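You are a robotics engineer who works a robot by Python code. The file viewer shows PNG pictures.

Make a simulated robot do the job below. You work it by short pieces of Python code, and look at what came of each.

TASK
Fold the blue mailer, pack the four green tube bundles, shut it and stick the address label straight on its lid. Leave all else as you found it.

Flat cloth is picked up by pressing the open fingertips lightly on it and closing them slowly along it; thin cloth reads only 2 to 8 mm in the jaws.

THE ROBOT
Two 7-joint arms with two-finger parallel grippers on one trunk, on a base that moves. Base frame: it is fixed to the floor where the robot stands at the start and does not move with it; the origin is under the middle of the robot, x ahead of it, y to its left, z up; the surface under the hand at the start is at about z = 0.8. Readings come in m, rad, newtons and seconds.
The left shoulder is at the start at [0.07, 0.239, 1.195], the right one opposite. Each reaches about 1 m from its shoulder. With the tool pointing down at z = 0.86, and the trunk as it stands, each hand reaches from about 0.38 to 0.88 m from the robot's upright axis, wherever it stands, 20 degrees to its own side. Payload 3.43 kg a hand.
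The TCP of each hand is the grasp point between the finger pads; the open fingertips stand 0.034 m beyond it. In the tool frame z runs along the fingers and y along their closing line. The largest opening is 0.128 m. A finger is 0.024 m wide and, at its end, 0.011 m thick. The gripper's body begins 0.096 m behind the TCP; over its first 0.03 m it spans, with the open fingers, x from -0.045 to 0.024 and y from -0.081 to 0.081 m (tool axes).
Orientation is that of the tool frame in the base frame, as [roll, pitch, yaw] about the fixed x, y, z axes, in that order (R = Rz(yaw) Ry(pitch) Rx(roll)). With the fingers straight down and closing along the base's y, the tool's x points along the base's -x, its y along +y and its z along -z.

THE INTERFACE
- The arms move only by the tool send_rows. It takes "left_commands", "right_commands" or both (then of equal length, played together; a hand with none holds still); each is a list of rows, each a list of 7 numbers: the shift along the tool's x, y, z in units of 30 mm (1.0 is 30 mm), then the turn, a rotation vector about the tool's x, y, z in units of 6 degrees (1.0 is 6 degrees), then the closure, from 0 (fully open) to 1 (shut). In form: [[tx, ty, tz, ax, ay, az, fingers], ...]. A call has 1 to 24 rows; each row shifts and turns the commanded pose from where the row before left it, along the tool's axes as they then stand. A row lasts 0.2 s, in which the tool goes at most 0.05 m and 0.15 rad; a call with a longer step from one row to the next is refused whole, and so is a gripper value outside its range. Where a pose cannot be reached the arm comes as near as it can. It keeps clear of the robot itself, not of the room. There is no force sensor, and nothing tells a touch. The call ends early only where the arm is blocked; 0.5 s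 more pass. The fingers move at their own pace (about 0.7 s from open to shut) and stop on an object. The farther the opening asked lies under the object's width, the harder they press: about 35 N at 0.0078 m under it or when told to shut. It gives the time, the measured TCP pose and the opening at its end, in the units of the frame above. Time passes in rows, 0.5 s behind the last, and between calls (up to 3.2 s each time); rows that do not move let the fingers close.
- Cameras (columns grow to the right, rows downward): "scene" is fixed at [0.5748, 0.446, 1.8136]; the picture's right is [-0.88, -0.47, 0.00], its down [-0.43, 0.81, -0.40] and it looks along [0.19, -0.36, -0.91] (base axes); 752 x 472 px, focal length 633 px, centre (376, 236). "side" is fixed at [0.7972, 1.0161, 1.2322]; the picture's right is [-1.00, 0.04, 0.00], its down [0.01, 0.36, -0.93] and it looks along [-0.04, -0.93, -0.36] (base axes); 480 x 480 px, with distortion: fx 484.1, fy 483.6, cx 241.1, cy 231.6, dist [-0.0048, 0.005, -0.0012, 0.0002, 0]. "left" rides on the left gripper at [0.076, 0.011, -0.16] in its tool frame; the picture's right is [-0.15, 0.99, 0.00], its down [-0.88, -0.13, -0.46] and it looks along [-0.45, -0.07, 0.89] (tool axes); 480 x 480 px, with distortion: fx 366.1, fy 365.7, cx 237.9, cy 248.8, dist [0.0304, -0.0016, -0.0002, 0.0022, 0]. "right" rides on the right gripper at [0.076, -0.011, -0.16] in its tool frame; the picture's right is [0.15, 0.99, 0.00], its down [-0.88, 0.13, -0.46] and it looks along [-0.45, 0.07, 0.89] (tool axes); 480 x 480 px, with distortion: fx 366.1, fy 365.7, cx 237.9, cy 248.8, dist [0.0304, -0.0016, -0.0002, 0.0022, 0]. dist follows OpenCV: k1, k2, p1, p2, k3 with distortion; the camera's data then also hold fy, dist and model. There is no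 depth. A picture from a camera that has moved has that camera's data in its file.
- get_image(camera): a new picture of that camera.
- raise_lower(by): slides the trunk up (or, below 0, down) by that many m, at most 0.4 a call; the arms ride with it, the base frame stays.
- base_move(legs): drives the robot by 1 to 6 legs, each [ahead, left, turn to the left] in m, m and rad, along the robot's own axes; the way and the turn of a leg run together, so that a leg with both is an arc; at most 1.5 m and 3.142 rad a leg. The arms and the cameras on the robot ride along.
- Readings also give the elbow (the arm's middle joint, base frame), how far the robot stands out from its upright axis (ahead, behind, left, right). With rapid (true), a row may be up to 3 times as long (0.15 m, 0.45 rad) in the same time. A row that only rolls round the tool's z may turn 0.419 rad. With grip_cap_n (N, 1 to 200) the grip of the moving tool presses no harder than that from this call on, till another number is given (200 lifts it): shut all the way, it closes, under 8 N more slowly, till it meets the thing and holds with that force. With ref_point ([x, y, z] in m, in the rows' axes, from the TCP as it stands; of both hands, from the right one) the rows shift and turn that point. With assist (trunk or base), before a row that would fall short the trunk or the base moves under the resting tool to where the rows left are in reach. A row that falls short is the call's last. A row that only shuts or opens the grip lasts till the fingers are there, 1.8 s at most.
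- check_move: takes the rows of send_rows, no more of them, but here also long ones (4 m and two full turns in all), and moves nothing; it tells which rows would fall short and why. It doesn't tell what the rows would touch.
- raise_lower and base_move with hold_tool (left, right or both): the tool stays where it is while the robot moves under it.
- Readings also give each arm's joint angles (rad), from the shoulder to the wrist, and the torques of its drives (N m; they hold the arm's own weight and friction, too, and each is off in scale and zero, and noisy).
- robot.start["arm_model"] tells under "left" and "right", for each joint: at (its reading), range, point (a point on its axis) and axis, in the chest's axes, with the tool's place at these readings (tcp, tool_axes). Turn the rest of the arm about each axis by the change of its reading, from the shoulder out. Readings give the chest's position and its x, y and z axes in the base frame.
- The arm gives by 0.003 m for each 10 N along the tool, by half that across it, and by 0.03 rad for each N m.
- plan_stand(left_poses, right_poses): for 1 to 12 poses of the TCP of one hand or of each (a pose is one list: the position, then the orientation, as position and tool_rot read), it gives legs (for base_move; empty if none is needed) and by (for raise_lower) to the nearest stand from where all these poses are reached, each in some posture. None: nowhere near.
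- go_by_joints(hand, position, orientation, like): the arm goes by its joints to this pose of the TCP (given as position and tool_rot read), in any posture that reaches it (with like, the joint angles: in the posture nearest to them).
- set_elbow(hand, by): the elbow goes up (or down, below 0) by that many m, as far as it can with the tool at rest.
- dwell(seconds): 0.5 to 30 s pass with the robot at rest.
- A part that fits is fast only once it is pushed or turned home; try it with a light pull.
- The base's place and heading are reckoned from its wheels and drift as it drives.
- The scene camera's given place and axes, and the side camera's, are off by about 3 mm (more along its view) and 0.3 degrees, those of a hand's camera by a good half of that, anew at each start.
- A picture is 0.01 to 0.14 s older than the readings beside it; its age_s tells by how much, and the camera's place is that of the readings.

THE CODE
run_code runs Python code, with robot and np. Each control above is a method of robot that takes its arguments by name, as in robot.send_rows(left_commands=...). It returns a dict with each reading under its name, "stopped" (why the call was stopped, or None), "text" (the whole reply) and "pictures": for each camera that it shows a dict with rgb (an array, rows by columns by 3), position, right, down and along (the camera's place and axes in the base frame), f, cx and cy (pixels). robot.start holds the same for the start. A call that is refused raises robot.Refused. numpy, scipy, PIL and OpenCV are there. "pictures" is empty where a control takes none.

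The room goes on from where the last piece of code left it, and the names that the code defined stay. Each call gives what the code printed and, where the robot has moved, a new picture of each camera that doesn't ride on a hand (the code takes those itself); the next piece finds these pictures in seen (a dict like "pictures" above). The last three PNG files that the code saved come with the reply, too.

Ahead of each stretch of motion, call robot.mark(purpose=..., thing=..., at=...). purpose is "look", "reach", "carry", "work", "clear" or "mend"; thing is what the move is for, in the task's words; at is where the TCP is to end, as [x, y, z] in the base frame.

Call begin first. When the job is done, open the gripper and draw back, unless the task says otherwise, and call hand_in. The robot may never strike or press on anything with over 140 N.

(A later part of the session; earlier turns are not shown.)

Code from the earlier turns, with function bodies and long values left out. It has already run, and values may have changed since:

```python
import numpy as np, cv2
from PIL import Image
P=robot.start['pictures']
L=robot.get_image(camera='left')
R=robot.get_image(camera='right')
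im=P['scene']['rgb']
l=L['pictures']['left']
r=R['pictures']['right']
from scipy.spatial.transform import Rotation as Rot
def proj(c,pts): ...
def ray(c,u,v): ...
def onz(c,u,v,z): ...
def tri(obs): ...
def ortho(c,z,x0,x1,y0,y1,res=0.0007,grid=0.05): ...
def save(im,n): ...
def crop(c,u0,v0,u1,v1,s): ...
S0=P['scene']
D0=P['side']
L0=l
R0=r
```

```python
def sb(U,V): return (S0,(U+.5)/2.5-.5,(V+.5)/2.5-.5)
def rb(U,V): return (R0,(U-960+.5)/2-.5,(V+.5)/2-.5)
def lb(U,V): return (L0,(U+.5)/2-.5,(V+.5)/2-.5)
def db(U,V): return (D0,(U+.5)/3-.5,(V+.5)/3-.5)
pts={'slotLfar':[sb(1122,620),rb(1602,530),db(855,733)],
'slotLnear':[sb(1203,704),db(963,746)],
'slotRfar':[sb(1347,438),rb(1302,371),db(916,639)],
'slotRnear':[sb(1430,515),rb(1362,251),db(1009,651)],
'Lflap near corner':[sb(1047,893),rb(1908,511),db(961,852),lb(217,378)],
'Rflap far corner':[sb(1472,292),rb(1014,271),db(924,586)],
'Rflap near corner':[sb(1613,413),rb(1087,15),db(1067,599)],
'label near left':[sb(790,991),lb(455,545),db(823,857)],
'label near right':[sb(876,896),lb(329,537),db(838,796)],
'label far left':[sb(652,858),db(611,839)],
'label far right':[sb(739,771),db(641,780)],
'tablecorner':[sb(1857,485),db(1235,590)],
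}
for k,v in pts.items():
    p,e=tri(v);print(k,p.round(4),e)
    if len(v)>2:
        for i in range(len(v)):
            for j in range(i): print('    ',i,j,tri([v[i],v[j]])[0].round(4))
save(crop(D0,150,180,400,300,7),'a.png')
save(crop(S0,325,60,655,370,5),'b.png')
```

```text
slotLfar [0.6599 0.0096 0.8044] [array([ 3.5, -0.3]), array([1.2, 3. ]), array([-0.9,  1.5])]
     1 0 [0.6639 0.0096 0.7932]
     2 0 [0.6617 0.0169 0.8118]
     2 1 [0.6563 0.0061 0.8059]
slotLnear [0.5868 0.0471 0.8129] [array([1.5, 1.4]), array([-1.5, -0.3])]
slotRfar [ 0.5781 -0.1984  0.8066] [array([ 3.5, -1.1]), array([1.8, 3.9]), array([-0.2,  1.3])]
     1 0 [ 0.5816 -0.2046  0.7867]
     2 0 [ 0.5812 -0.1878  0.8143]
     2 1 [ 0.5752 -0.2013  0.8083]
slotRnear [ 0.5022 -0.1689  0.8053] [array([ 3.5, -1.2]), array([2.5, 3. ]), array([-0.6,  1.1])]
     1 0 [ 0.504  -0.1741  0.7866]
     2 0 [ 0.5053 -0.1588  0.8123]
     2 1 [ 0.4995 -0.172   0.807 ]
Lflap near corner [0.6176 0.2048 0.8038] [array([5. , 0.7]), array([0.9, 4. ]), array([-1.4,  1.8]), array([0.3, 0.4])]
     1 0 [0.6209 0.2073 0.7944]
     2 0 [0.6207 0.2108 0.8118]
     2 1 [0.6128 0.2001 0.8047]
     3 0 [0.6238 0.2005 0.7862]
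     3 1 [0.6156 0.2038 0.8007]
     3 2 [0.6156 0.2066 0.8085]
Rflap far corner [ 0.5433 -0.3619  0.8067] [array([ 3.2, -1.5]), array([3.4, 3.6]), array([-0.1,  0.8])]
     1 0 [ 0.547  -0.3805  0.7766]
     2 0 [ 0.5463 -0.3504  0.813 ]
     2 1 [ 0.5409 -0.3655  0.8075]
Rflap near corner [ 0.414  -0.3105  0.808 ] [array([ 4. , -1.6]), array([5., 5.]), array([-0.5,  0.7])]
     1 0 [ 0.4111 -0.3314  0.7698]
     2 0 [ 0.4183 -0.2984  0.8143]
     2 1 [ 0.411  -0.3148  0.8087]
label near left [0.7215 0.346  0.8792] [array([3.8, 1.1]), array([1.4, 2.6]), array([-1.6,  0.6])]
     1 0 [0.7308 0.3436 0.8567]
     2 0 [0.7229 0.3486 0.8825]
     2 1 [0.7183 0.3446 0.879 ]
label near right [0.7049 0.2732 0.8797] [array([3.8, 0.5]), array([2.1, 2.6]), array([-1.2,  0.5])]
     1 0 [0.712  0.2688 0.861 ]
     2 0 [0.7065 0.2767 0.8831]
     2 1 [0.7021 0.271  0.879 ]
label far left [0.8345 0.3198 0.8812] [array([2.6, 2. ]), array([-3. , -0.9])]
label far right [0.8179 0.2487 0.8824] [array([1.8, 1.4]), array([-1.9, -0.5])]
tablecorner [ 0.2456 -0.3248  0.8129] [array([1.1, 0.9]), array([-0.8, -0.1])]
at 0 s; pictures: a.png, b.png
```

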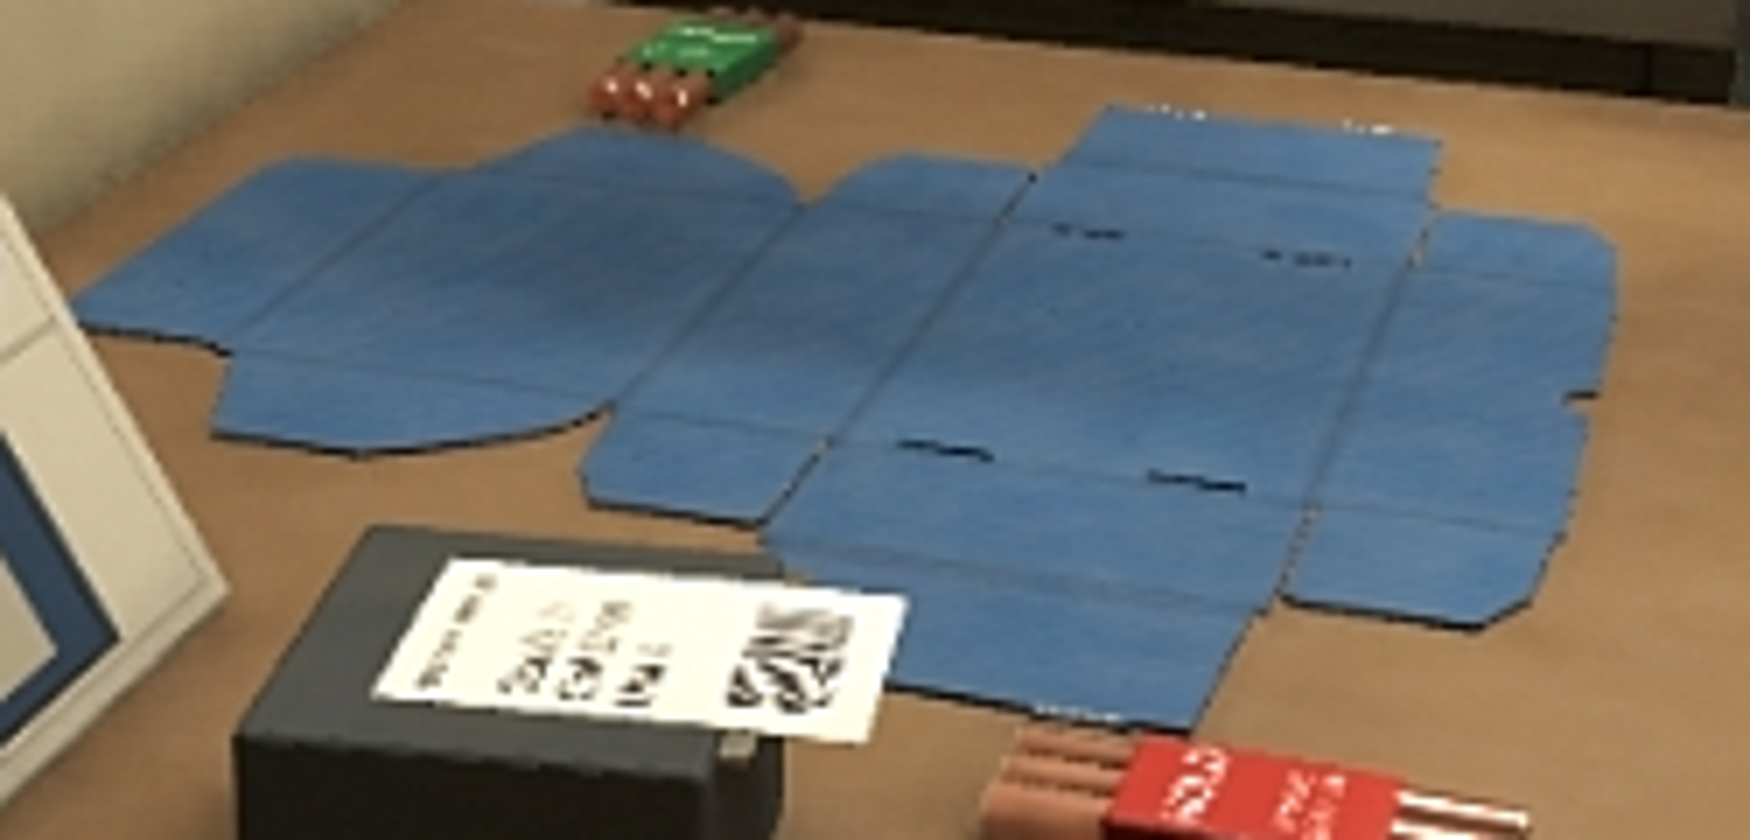

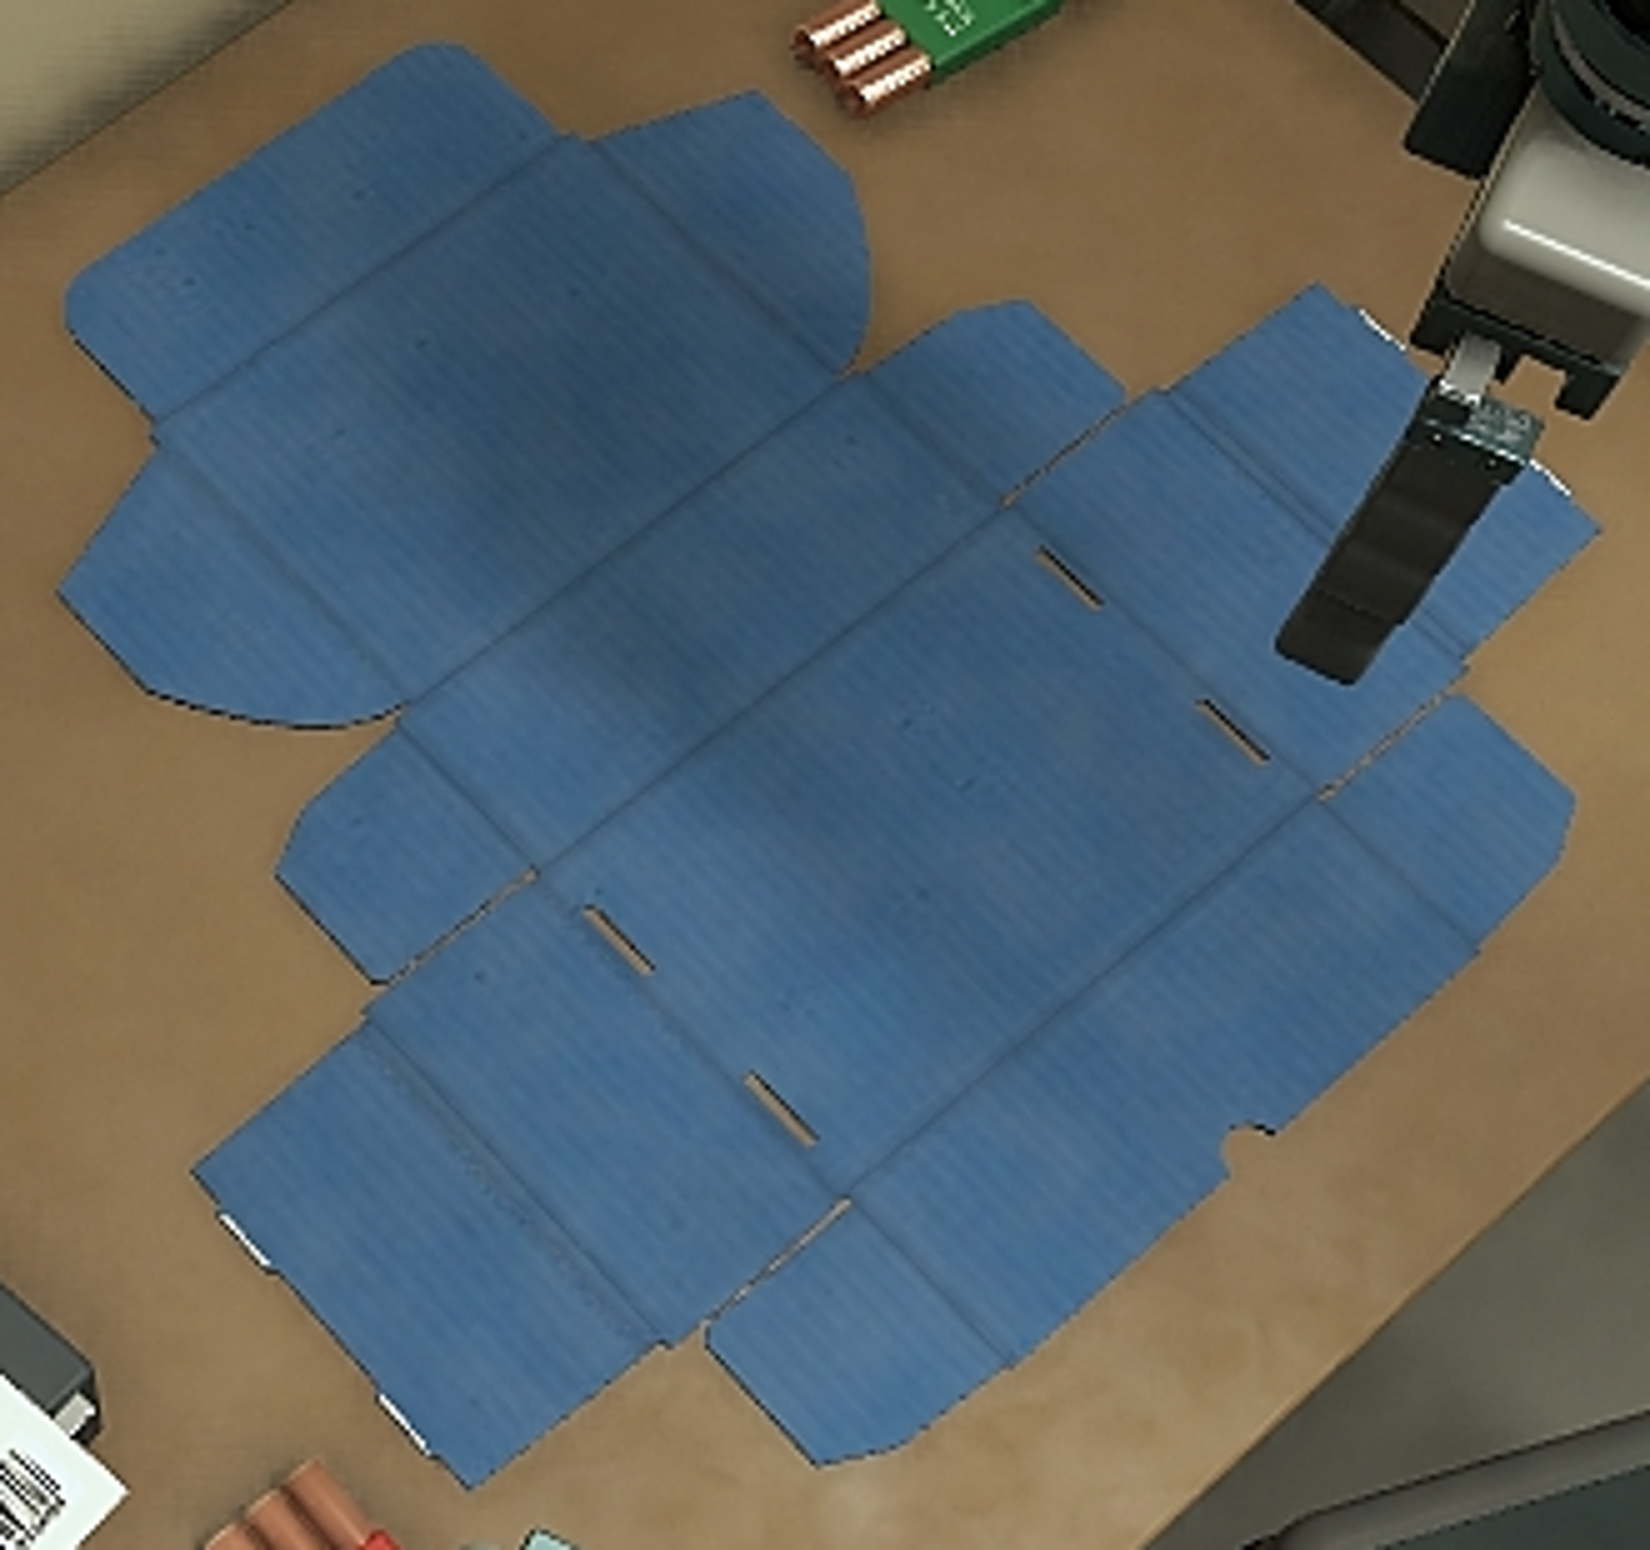

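```python
save(np.hstack([crop(R0,0,0,480,360,2),crop(L0,0,0,480,360,2)])[:1,:1],'x.png')
save(crop(R0,0,0,480,350,4),'a.png')
save(crop(D0,320,60,440,200,9),'b.png')
save(np.hstack([crop(R0,60,160,140,240,10),crop(R0,330,190,410,270,10)]),'c.png')
```

```text
at 0 s; pictures: a.png, b.png, c.png
```

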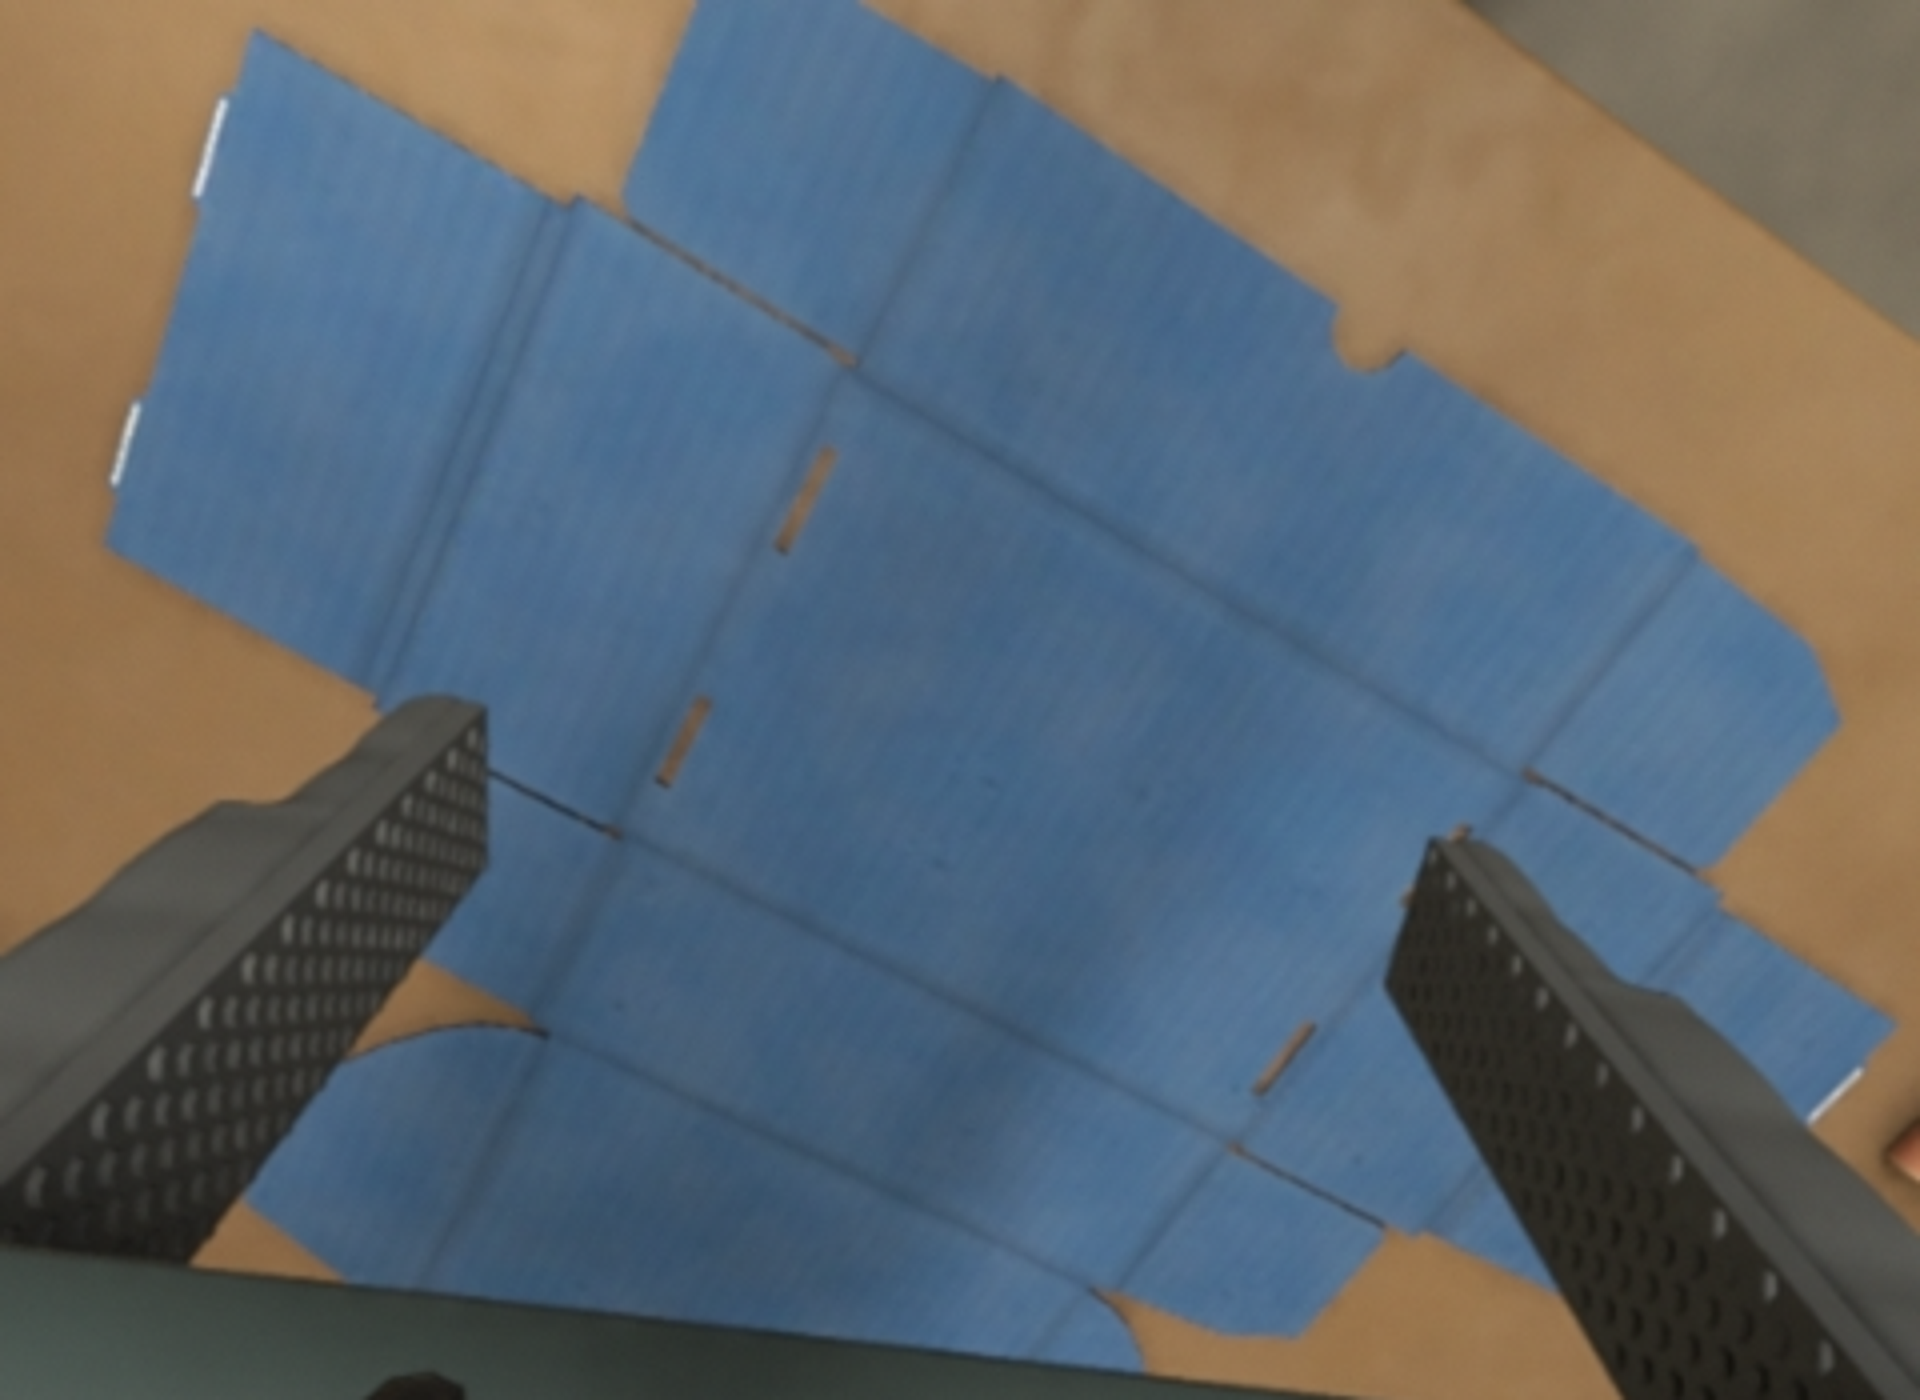

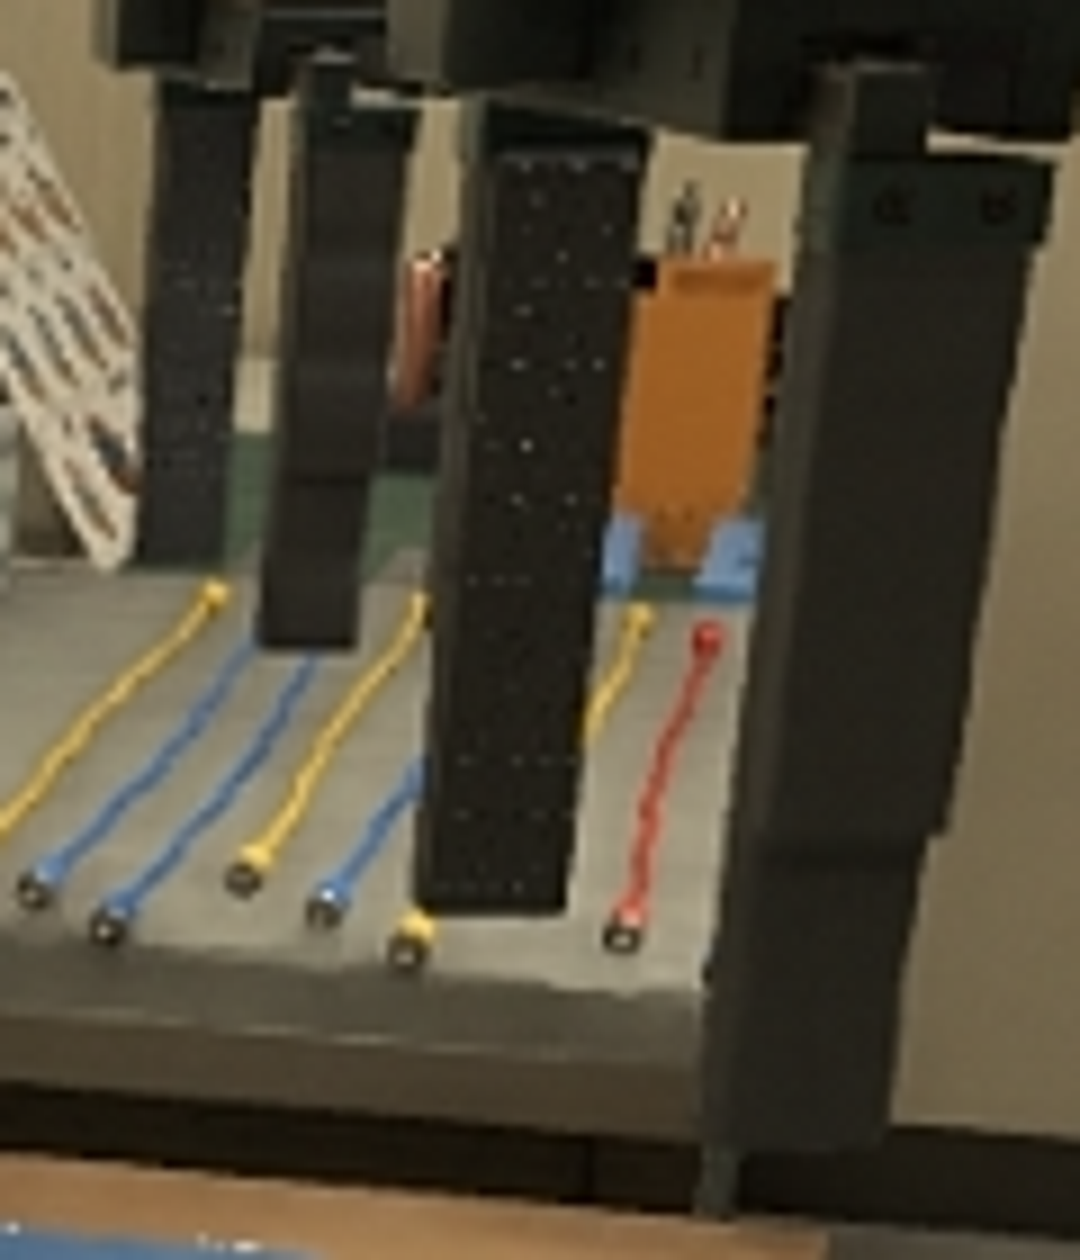

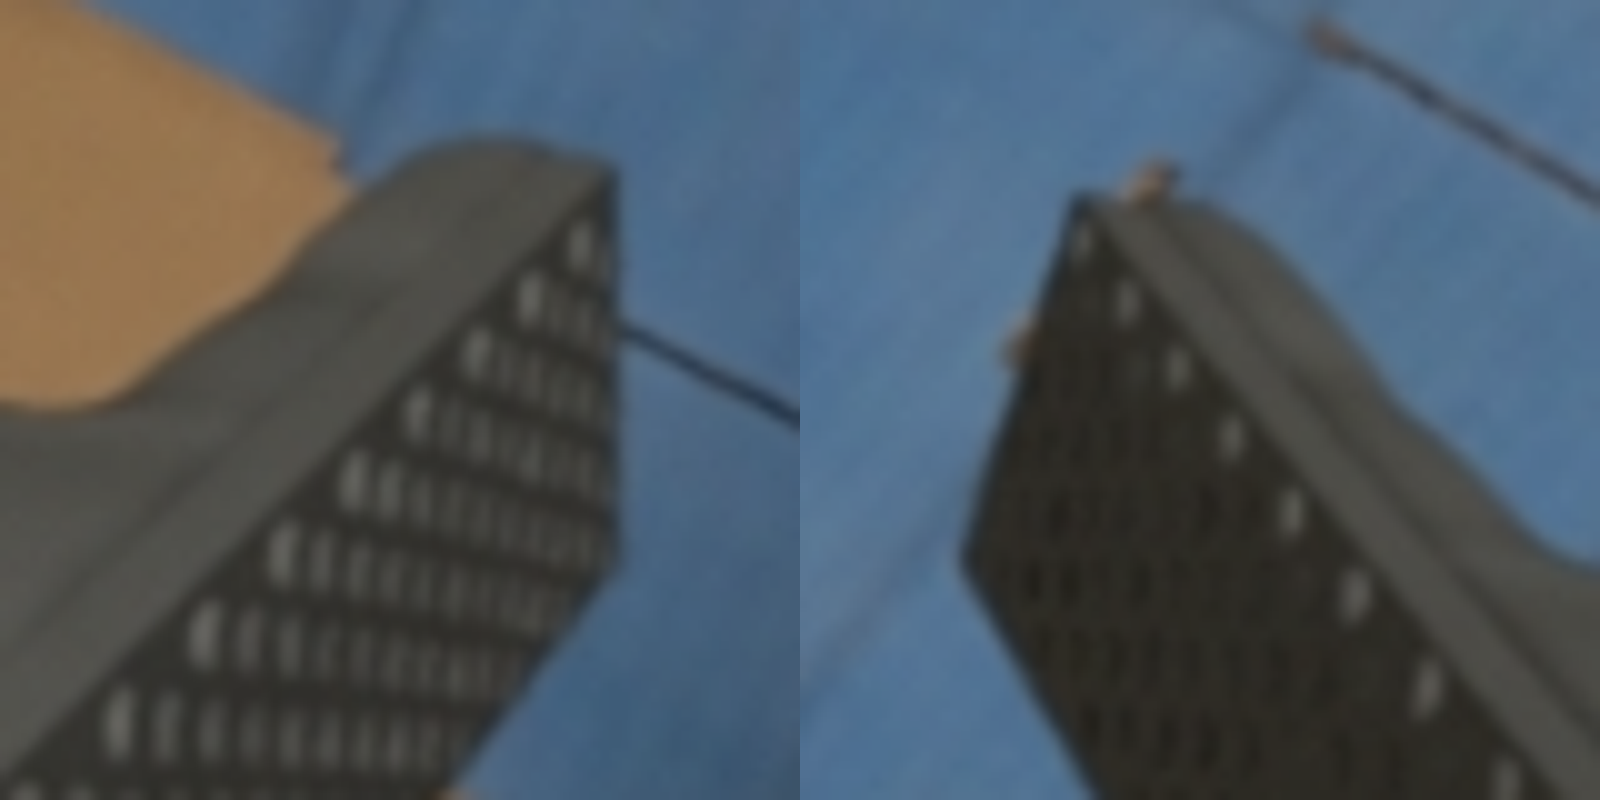

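```python
from scipy.optimize import least_squares
def cv_(u0,v0,s): return lambda U,V:(u0+U/s-.5,v0+V/s-.5)
fS=cv_(325,60,5);fR=cv_(0,0,4);fD=cv_(150,180,7);fL=cv_(0,0,2);fD2=cv_(320,60,9)
oS={1:(471,1490),2:(191,1171),3:(1317,283),4:(1602,529),5:(819,1467),6:(275,875),7:(1575,797),8:(1028,301),9:(619,939),10:(781,1108),11:(1069,577),12:(1233,731),13:(1229,1177),14:(1276,1135),15:(57,594),16:(756,90),17:(536,872),18:(849,1202),19:(1003,503),20:(1320,798)}
oR={1:(1897,1025),3:(105,543),4:(255,29),5:(1842,720),6:(1298,1337),8:(243,1200),9:(1285,1059),11:(683,742),12:(806,500),13:(1406,350),14:(1338,303),17:(1230,1145),18:(1524,771),19:(621,836),20:(855,363)}
oD={1:(1192,729),3:(1108,105),4:(1441,140),5:(1480,624),6:(588,500),9:(945,450),10:(1197,481),11:(1090,233),12:(1310,259),15:(211,431),14:(1600,392)}
oL={1:(217,378),5:(67,238)}
obs=[('S',k,fS(*v)) for k,v in oS.items()]+[('R',k,fR(*v)) for k,v in oR.items()]+[('D',k,fD(*v)) for k,v in oD.items()]+[('L',k,fL(*v)) for k,v in oL.items()]
free={'a':[('S',sb(790,991)[1:]),('L',lb(455,545)[1:]),('D',fD(866,742))],'b':[('S',sb(876,896)[1:]),('L',lb(329,537)[1:]),('D',fD(908,597))],'c':[('S',sb(652,858)[1:]),('D',fD(371,696))],'d':[('S',sb(739,771)[1:]),('D',fD(451,559))]}
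st=robot.start
def TP(s,h): return np.array(s[h+'_position']),Rot.from_euler('xyz',s[h+'_tool_rot']).as_matrix()
pl,Rl=TP(st,'left');pr,Rr=TP(st,'right')
known=[('D',pl+Rl@[0,-.064,.034],fD2(500,913),1),('D',pr+Rr@[0,.070,.034],fD2(305,648),1),('D',pr+Rr@[0,-.064,.034],fD2(178,562),1),
('R',pr+Rr@[.012,-.064,.034],cv_(60,160,10)(612,167),1.5),('R',pr+Rr@[-.012,-.064,.034],cv_(60,160,10)(618,565),1.5),('R',pr+Rr@[.012,.064,.034],cv_(330,190,10)(278,197),1.5),('R',pr+Rr@[-.012,.064,.034],cv_(330,190,10)(162,565),1.5),
('L',pl+Rl@[.012,-.064,.034],fL(240,422),1.5),('L',pl+Rl@[-.012,-.064,.034],fL(263,492),1.5),('L',pl+Rl@[.012,.064,.034],fL(707,353),1.5),('L',pl+Rl@[-.012,.064,.034],fL(707,430),1.5),
('S',pr+Rr@[0,.070,.034],fS(1315,672),1.5)]
C0={'S':S0,'R':R0,'D':D0,'L':L0}
def adj(c,d):
    c=dict(c);Q=Rot.from_rotvec(d[3:]).as_matrix();c['position']=c['position']+d[:3]
    for k in('right','down','along'):c[k]=Q@c[k]
    return c
ids=sorted(oS)
def unpack(x):
    cams={n:adj(C0[n],x[6*i:6*i+6]) for i,n in enumerate('SRDL')}
    z=x[24];pp={k:np.r_[x[25+2*i:27+2*i],z] for i,k in enumerate(ids)}
    o=25+2*len(ids);ff={k:x[o+3*i:o+3*i+3] for i,k in enumerate(free)}
    return cams,pp,ff
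def res(x):
    cams,pp,ff=unpack(x);r=[]
    for n,k,uv in obs:r+=list((proj(cams[n],pp[k])[0]-uv)/0.5)
    for k in free:
        for n,uv in free[k]:r+=list((proj(cams[n],ff[k])[0]-uv)/0.5)
    for n,p,uv,s in known:r+=list((proj(cams[n],p)[0]-uv)/s)
    for i,n in enumerate('SRDL'):
        f=1 if n in'SD' else .6
        r+=list(x[6*i:6*i+3]/(.0035*f))+list(x[6*i+3:6*i+6]/(.005*f))
    return np.array(r)
x0=np.r_[np.zeros(24),.806,np.concatenate([onz(S0,*fS(*oS[k]),.806)[:2] for k in ids]),np.concatenate([tri([(C0[n],*uv) for n,uv in free[k]])[0] for k in free])]
so=least_squares(res,x0);cams,pp,ff=unpack(so.x)
cov=np.linalg.inv(so.jac.T@so.jac)
print(so.x[:24].reshape(4,6).round(4),so.x[24],np.sqrt(cov[24,24]),np.abs(so.fun).max(),so.cost)
for n,p,uv,s in known:print(n,(proj(cams[n],p)[0]-uv).round(1))
print({k:v.round(4) for k,v in ff.items()})
prs=[(1,4),(2,3),(5,7),(6,8),(9,11),(10,12),(15,16),(17,19),(18,20)]
dv=sum(pp[a]-pp[b] for a,b in prs);yaw=np.arctan2(dv[1],dv[0])-np.pi/2
ctr=np.mean([pp[k] for k in(9,10,11,12,17,18,19,20)],0);print('yaw',np.degrees(yaw),ctr)
def Rz(a):return Rot.from_euler('z',a).as_matrix()
for k in ids:print(k,(Rz(-yaw)@(pp[k]-ctr)*1000).round(1))
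def ortho2(c,org,yaw,z,x0,x1,y0,y1,res=0.0005,grid=0.05):
    c=dict(c);Q=Rz(-yaw);c['position']=Q@(c['position']-np.r_[org[:2],0])
    for k in('right','down','along'):c[k]=Q@c[k]
    return ortho(c,z,x0,x1,y0,y1,res,grid)
save(ortho2(cams['S'],ctr,yaw,ctr[2],-.25,.45,-.35,.35,.0004),'a.png')
save(ortho2(cams['R'],ctr,yaw,ctr[2],-.2,.2,-.3,.3,.00033),'b.png')
```

```text
[[-0.0256 -0.0042  0.0089  0.0053 -0.0114  0.0131]
 [ 0.0083 -0.0101 -0.0102  0.0584  0.0194 -0.0169]
 [ 0.002  -0.0095 -0.0018  0.0007  0.0003 -0.0075]
 [ 0.0007  0.0005  0.0004  0.0028  0.0017  0.001 ]] 0.8133081961193704 0.0009969150549317617 50.53997040200068 4223.115107161962
D [-2.3  2.9]
D [-2.6  2. ]
D [-2.4  2.1]
R [-3.3 -0. ]
R [-3.2  4.6]
R [ 4.8 -6.3]
R [ 4.5 -2.9]
L [ 0.3 -2.1]
L [0.6 0.7]
L [-2.3 -0.3]
L [-2.2  2.4]
S [-2.2 -5.4]
{'a': array([0.7162, 0.3479, 0.8823]), 'b': array([0.6991, 0.2754, 0.8835]), 'c': array([0.8279, 0.3225, 0.8844]), 'd': array([0.8105, 0.2507, 0.8851])}
yaw -20.797099395937337 [ 0.57489263 -0.07173914  0.8133082 ]
1 [-62.6 277.8  -0. ]
2 [ 77.  277.2  -0. ]
3 [  57.6 -266.8   -0. ]
4 [ -75.3 -265.    -0. ]
5 [-129.2  189.3   -0. ]
6 [138.8 180.2  -0. ]
7 [-132.2 -181.    -0. ]
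8 [ 200.7 -181.    -0. ]
9 [ 43.1 107.9  -0. ]
10 [-35.8 111.4  -0. ]
11 [  36.3 -110.3   -0. ]
12 [ -42.2 -108.4   -0. ]
13 [-149.8   14.1   -0. ]
14 [-150.6   -8.2   -0. ]
15 [275.6 172.3  -0. ]
16 [ 275.8 -175.7   -0. ]
17 [ 79.7 110.8  -0. ]
18 [-73.4 115.3  -0. ]
19 [  71.3 -114.8   -0. ]
20 [ -78.8 -112.    -0. ]
at 0 s; pictures: a.png, b.png
```

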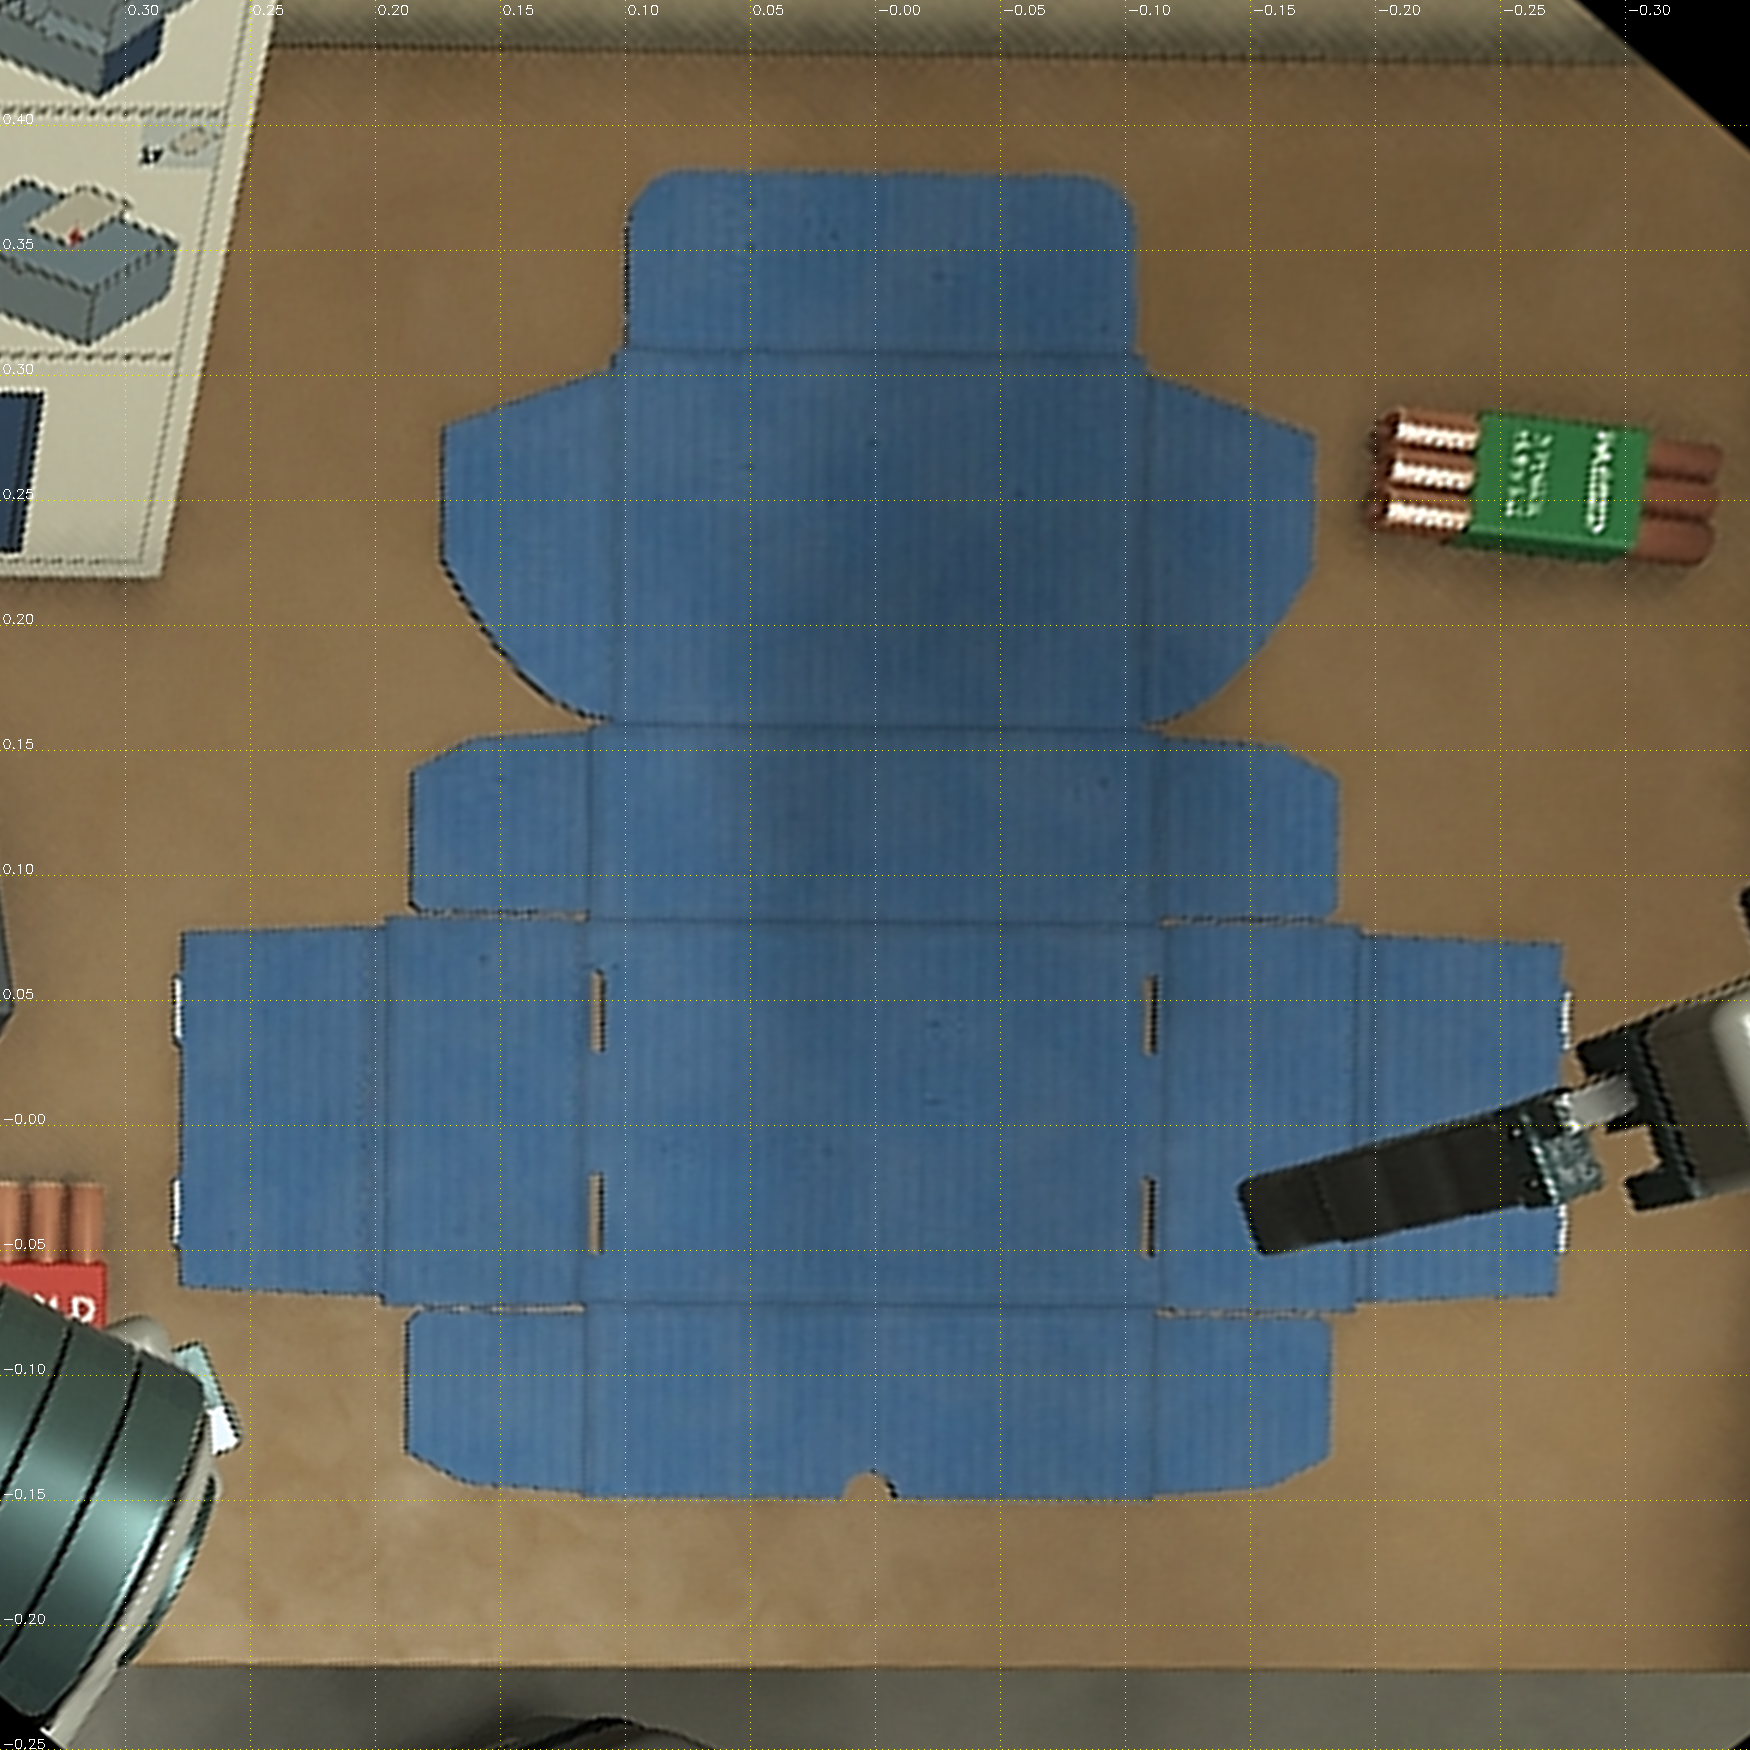

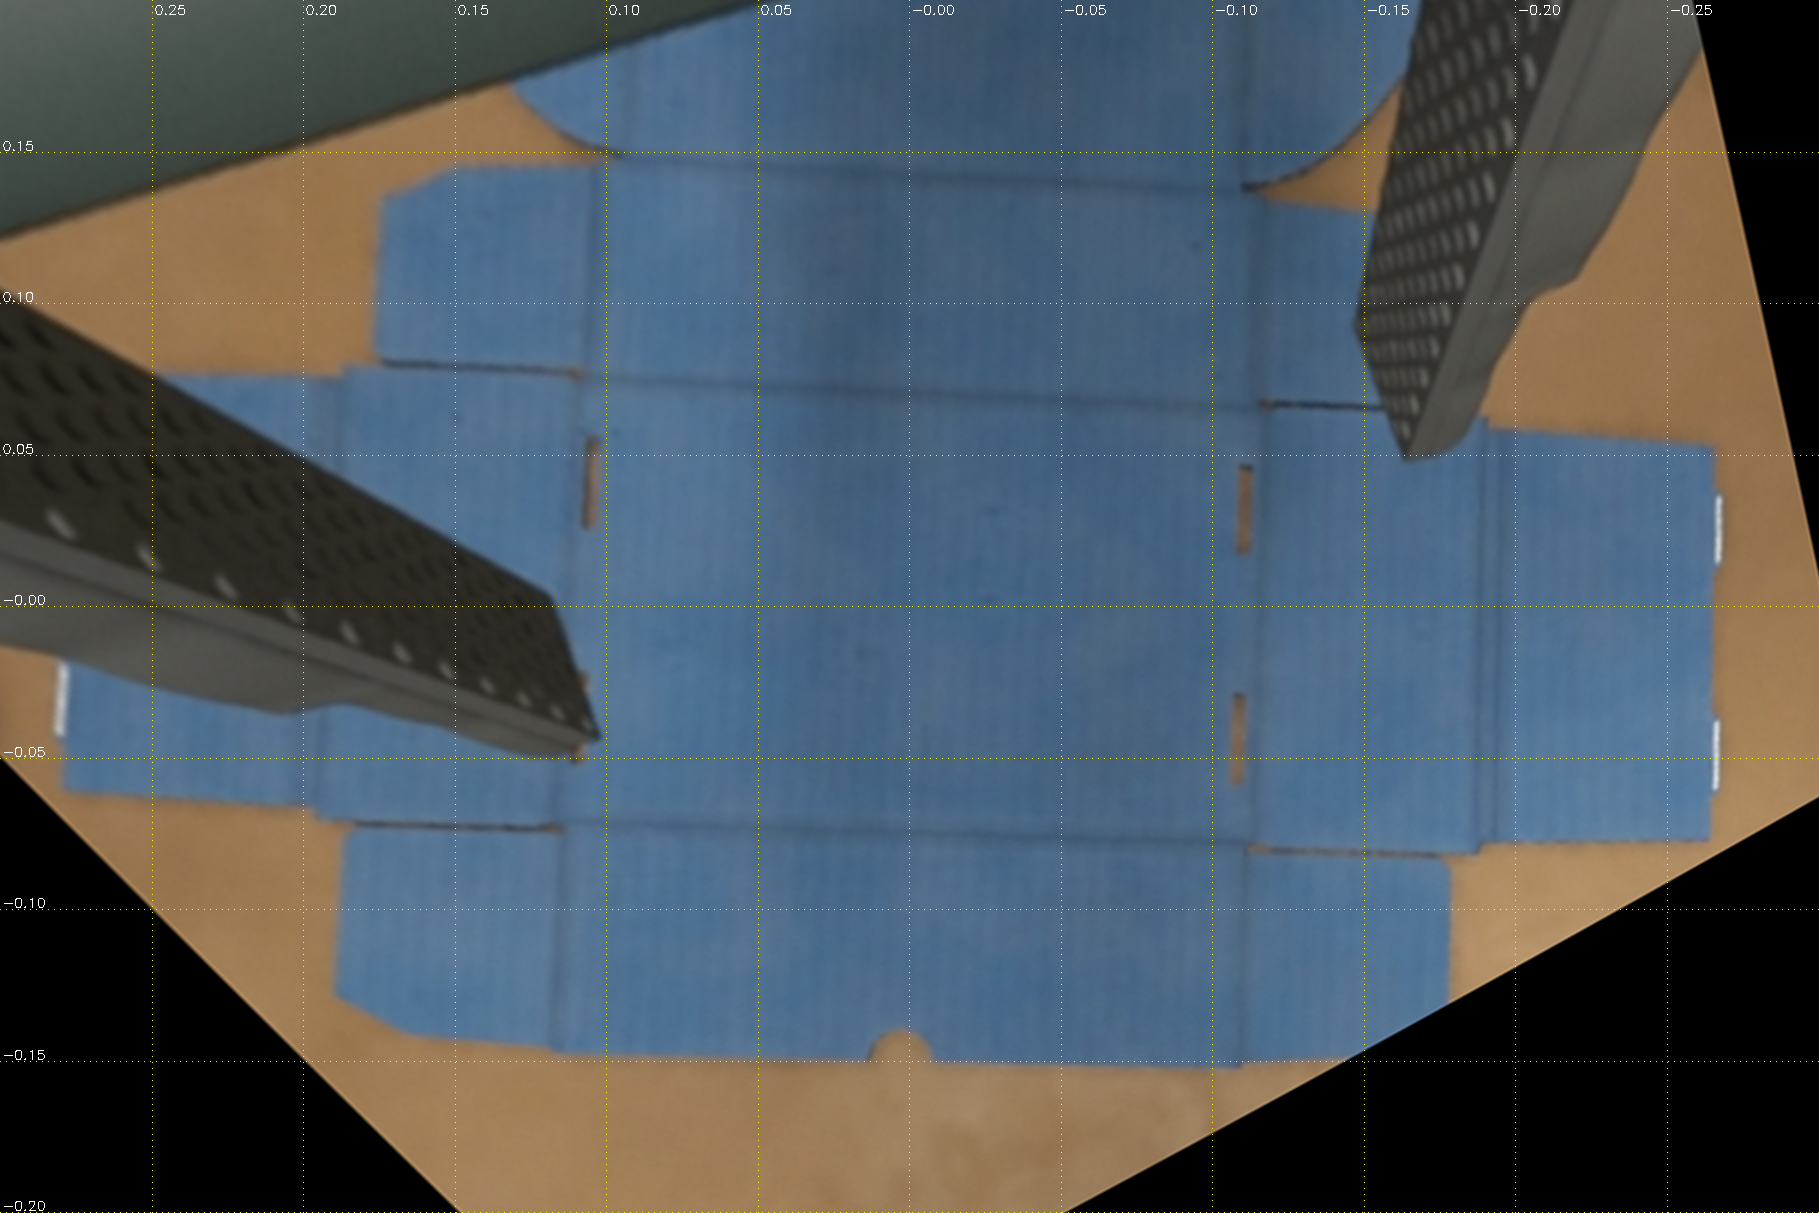

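```python
obs=[o for o in obs if not(o[0]=='R' and o[1]==8)]
so=least_squares(res,x0,loss='soft_l1');cams,pp,ff=unpack(so.x)
cov=np.linalg.inv(so.jac.T@so.jac)
print(so.x[:24].reshape(4,6).round(4),so.x[24],np.sqrt(cov[24,24]),np.abs(so.fun).max(),so.cost)
for n,p,uv,s in known:print(n,(proj(cams[n],p)[0]-uv).round(1))
print({k:v.round(4) for k,v in ff.items()})
dv=sum(pp[a]-pp[b] for a,b in prs);yaw=np.arctan2(dv[1],dv[0])-np.pi/2
ctr=np.mean([pp[k] for k in(9,10,11,12,17,18,19,20)],0);print('yaw',np.degrees(yaw),ctr)
for k in ids:print(k,(Rz(-yaw)@(pp[k]-ctr)*1000).round(1))
save(ortho2(cams['S'],ctr,yaw,ctr[2],-.25,.45,-.45,.75,.00065),'a.png')
save(ortho2(cams['R'],ctr,yaw,ctr[2],-.2,.2,-.3,.3,.00033),'b.png')
save(ortho2(cams['L'],ctr,yaw,ctr[2]+.015,-.25,.2,.15,.8,.0005),'c.png')
```

```text
[[-0.0018 -0.0028  0.0008 -0.0015  0.0069  0.0036]
 [ 0.0007  0.0004 -0.0026  0.0008 -0.0031 -0.0036]
 [ 0.0023  0.0006 -0.0019  0.0044  0.0002 -0.0005]
 [ 0.0008  0.0008 -0.0004 -0.0008  0.0025 -0.0037]] 0.7997552033675692 0.0012476657199242344 2.105818703436815 18.54530012728182
D [-0.4 -0.4]
D [ 0.1 -0.6]
D [ 0.4 -0.4]
R [ 1.7 -1.1]
R [1.1 0.7]
R [-1.  -1.5]
R [-1.5  0.1]
L [ 1.2 -1.3]
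L [1.7 1.5]
L [-0.7 -0.4]
L [-0.4  2.4]
S [ 1.1 -3.2]
{'a': array([0.721 , 0.3435, 0.8723]), 'b': array([0.7036, 0.2699, 0.8731]), 'c': array([0.8338, 0.3148, 0.8717]), 'd': array([0.816 , 0.243 , 0.8731])}
yaw -21.56984036221257 [ 0.57983181 -0.08260191  0.7997552 ]
1 [-70.7 279.2   0. ]
2 [ 71.  279.9   0. ]
3 [  70.3 -279.4    0. ]
4 [ -70.7 -279.3    0. ]
5 [-137.3  187.9    0. ]
6 [136.6 187.8   0. ]
7 [-136.7 -187.     0. ]
8 [ 135.5 -187.6    0. ]
9 [ 40.7 112.4   0. ]
10 [-40.5 111.3   0. ]
11 [  41.2 -112.3    0. ]
12 [ -40.8 -111.9    0. ]
13 [-154.9   11.6    0. ]
14 [-155.1  -11.3    0. ]
15 [273.2 176.8   0. ]
16 [ 273.8 -175.9    0. ]
17 [ 78.4 116.6   0. ]
18 [-78.9 116.5   0. ]
19 [  78.7 -116.2    0. ]
20 [ -78.8 -116.4    0. ]
at 0 s; pictures: a.png, b.png, c.png
```

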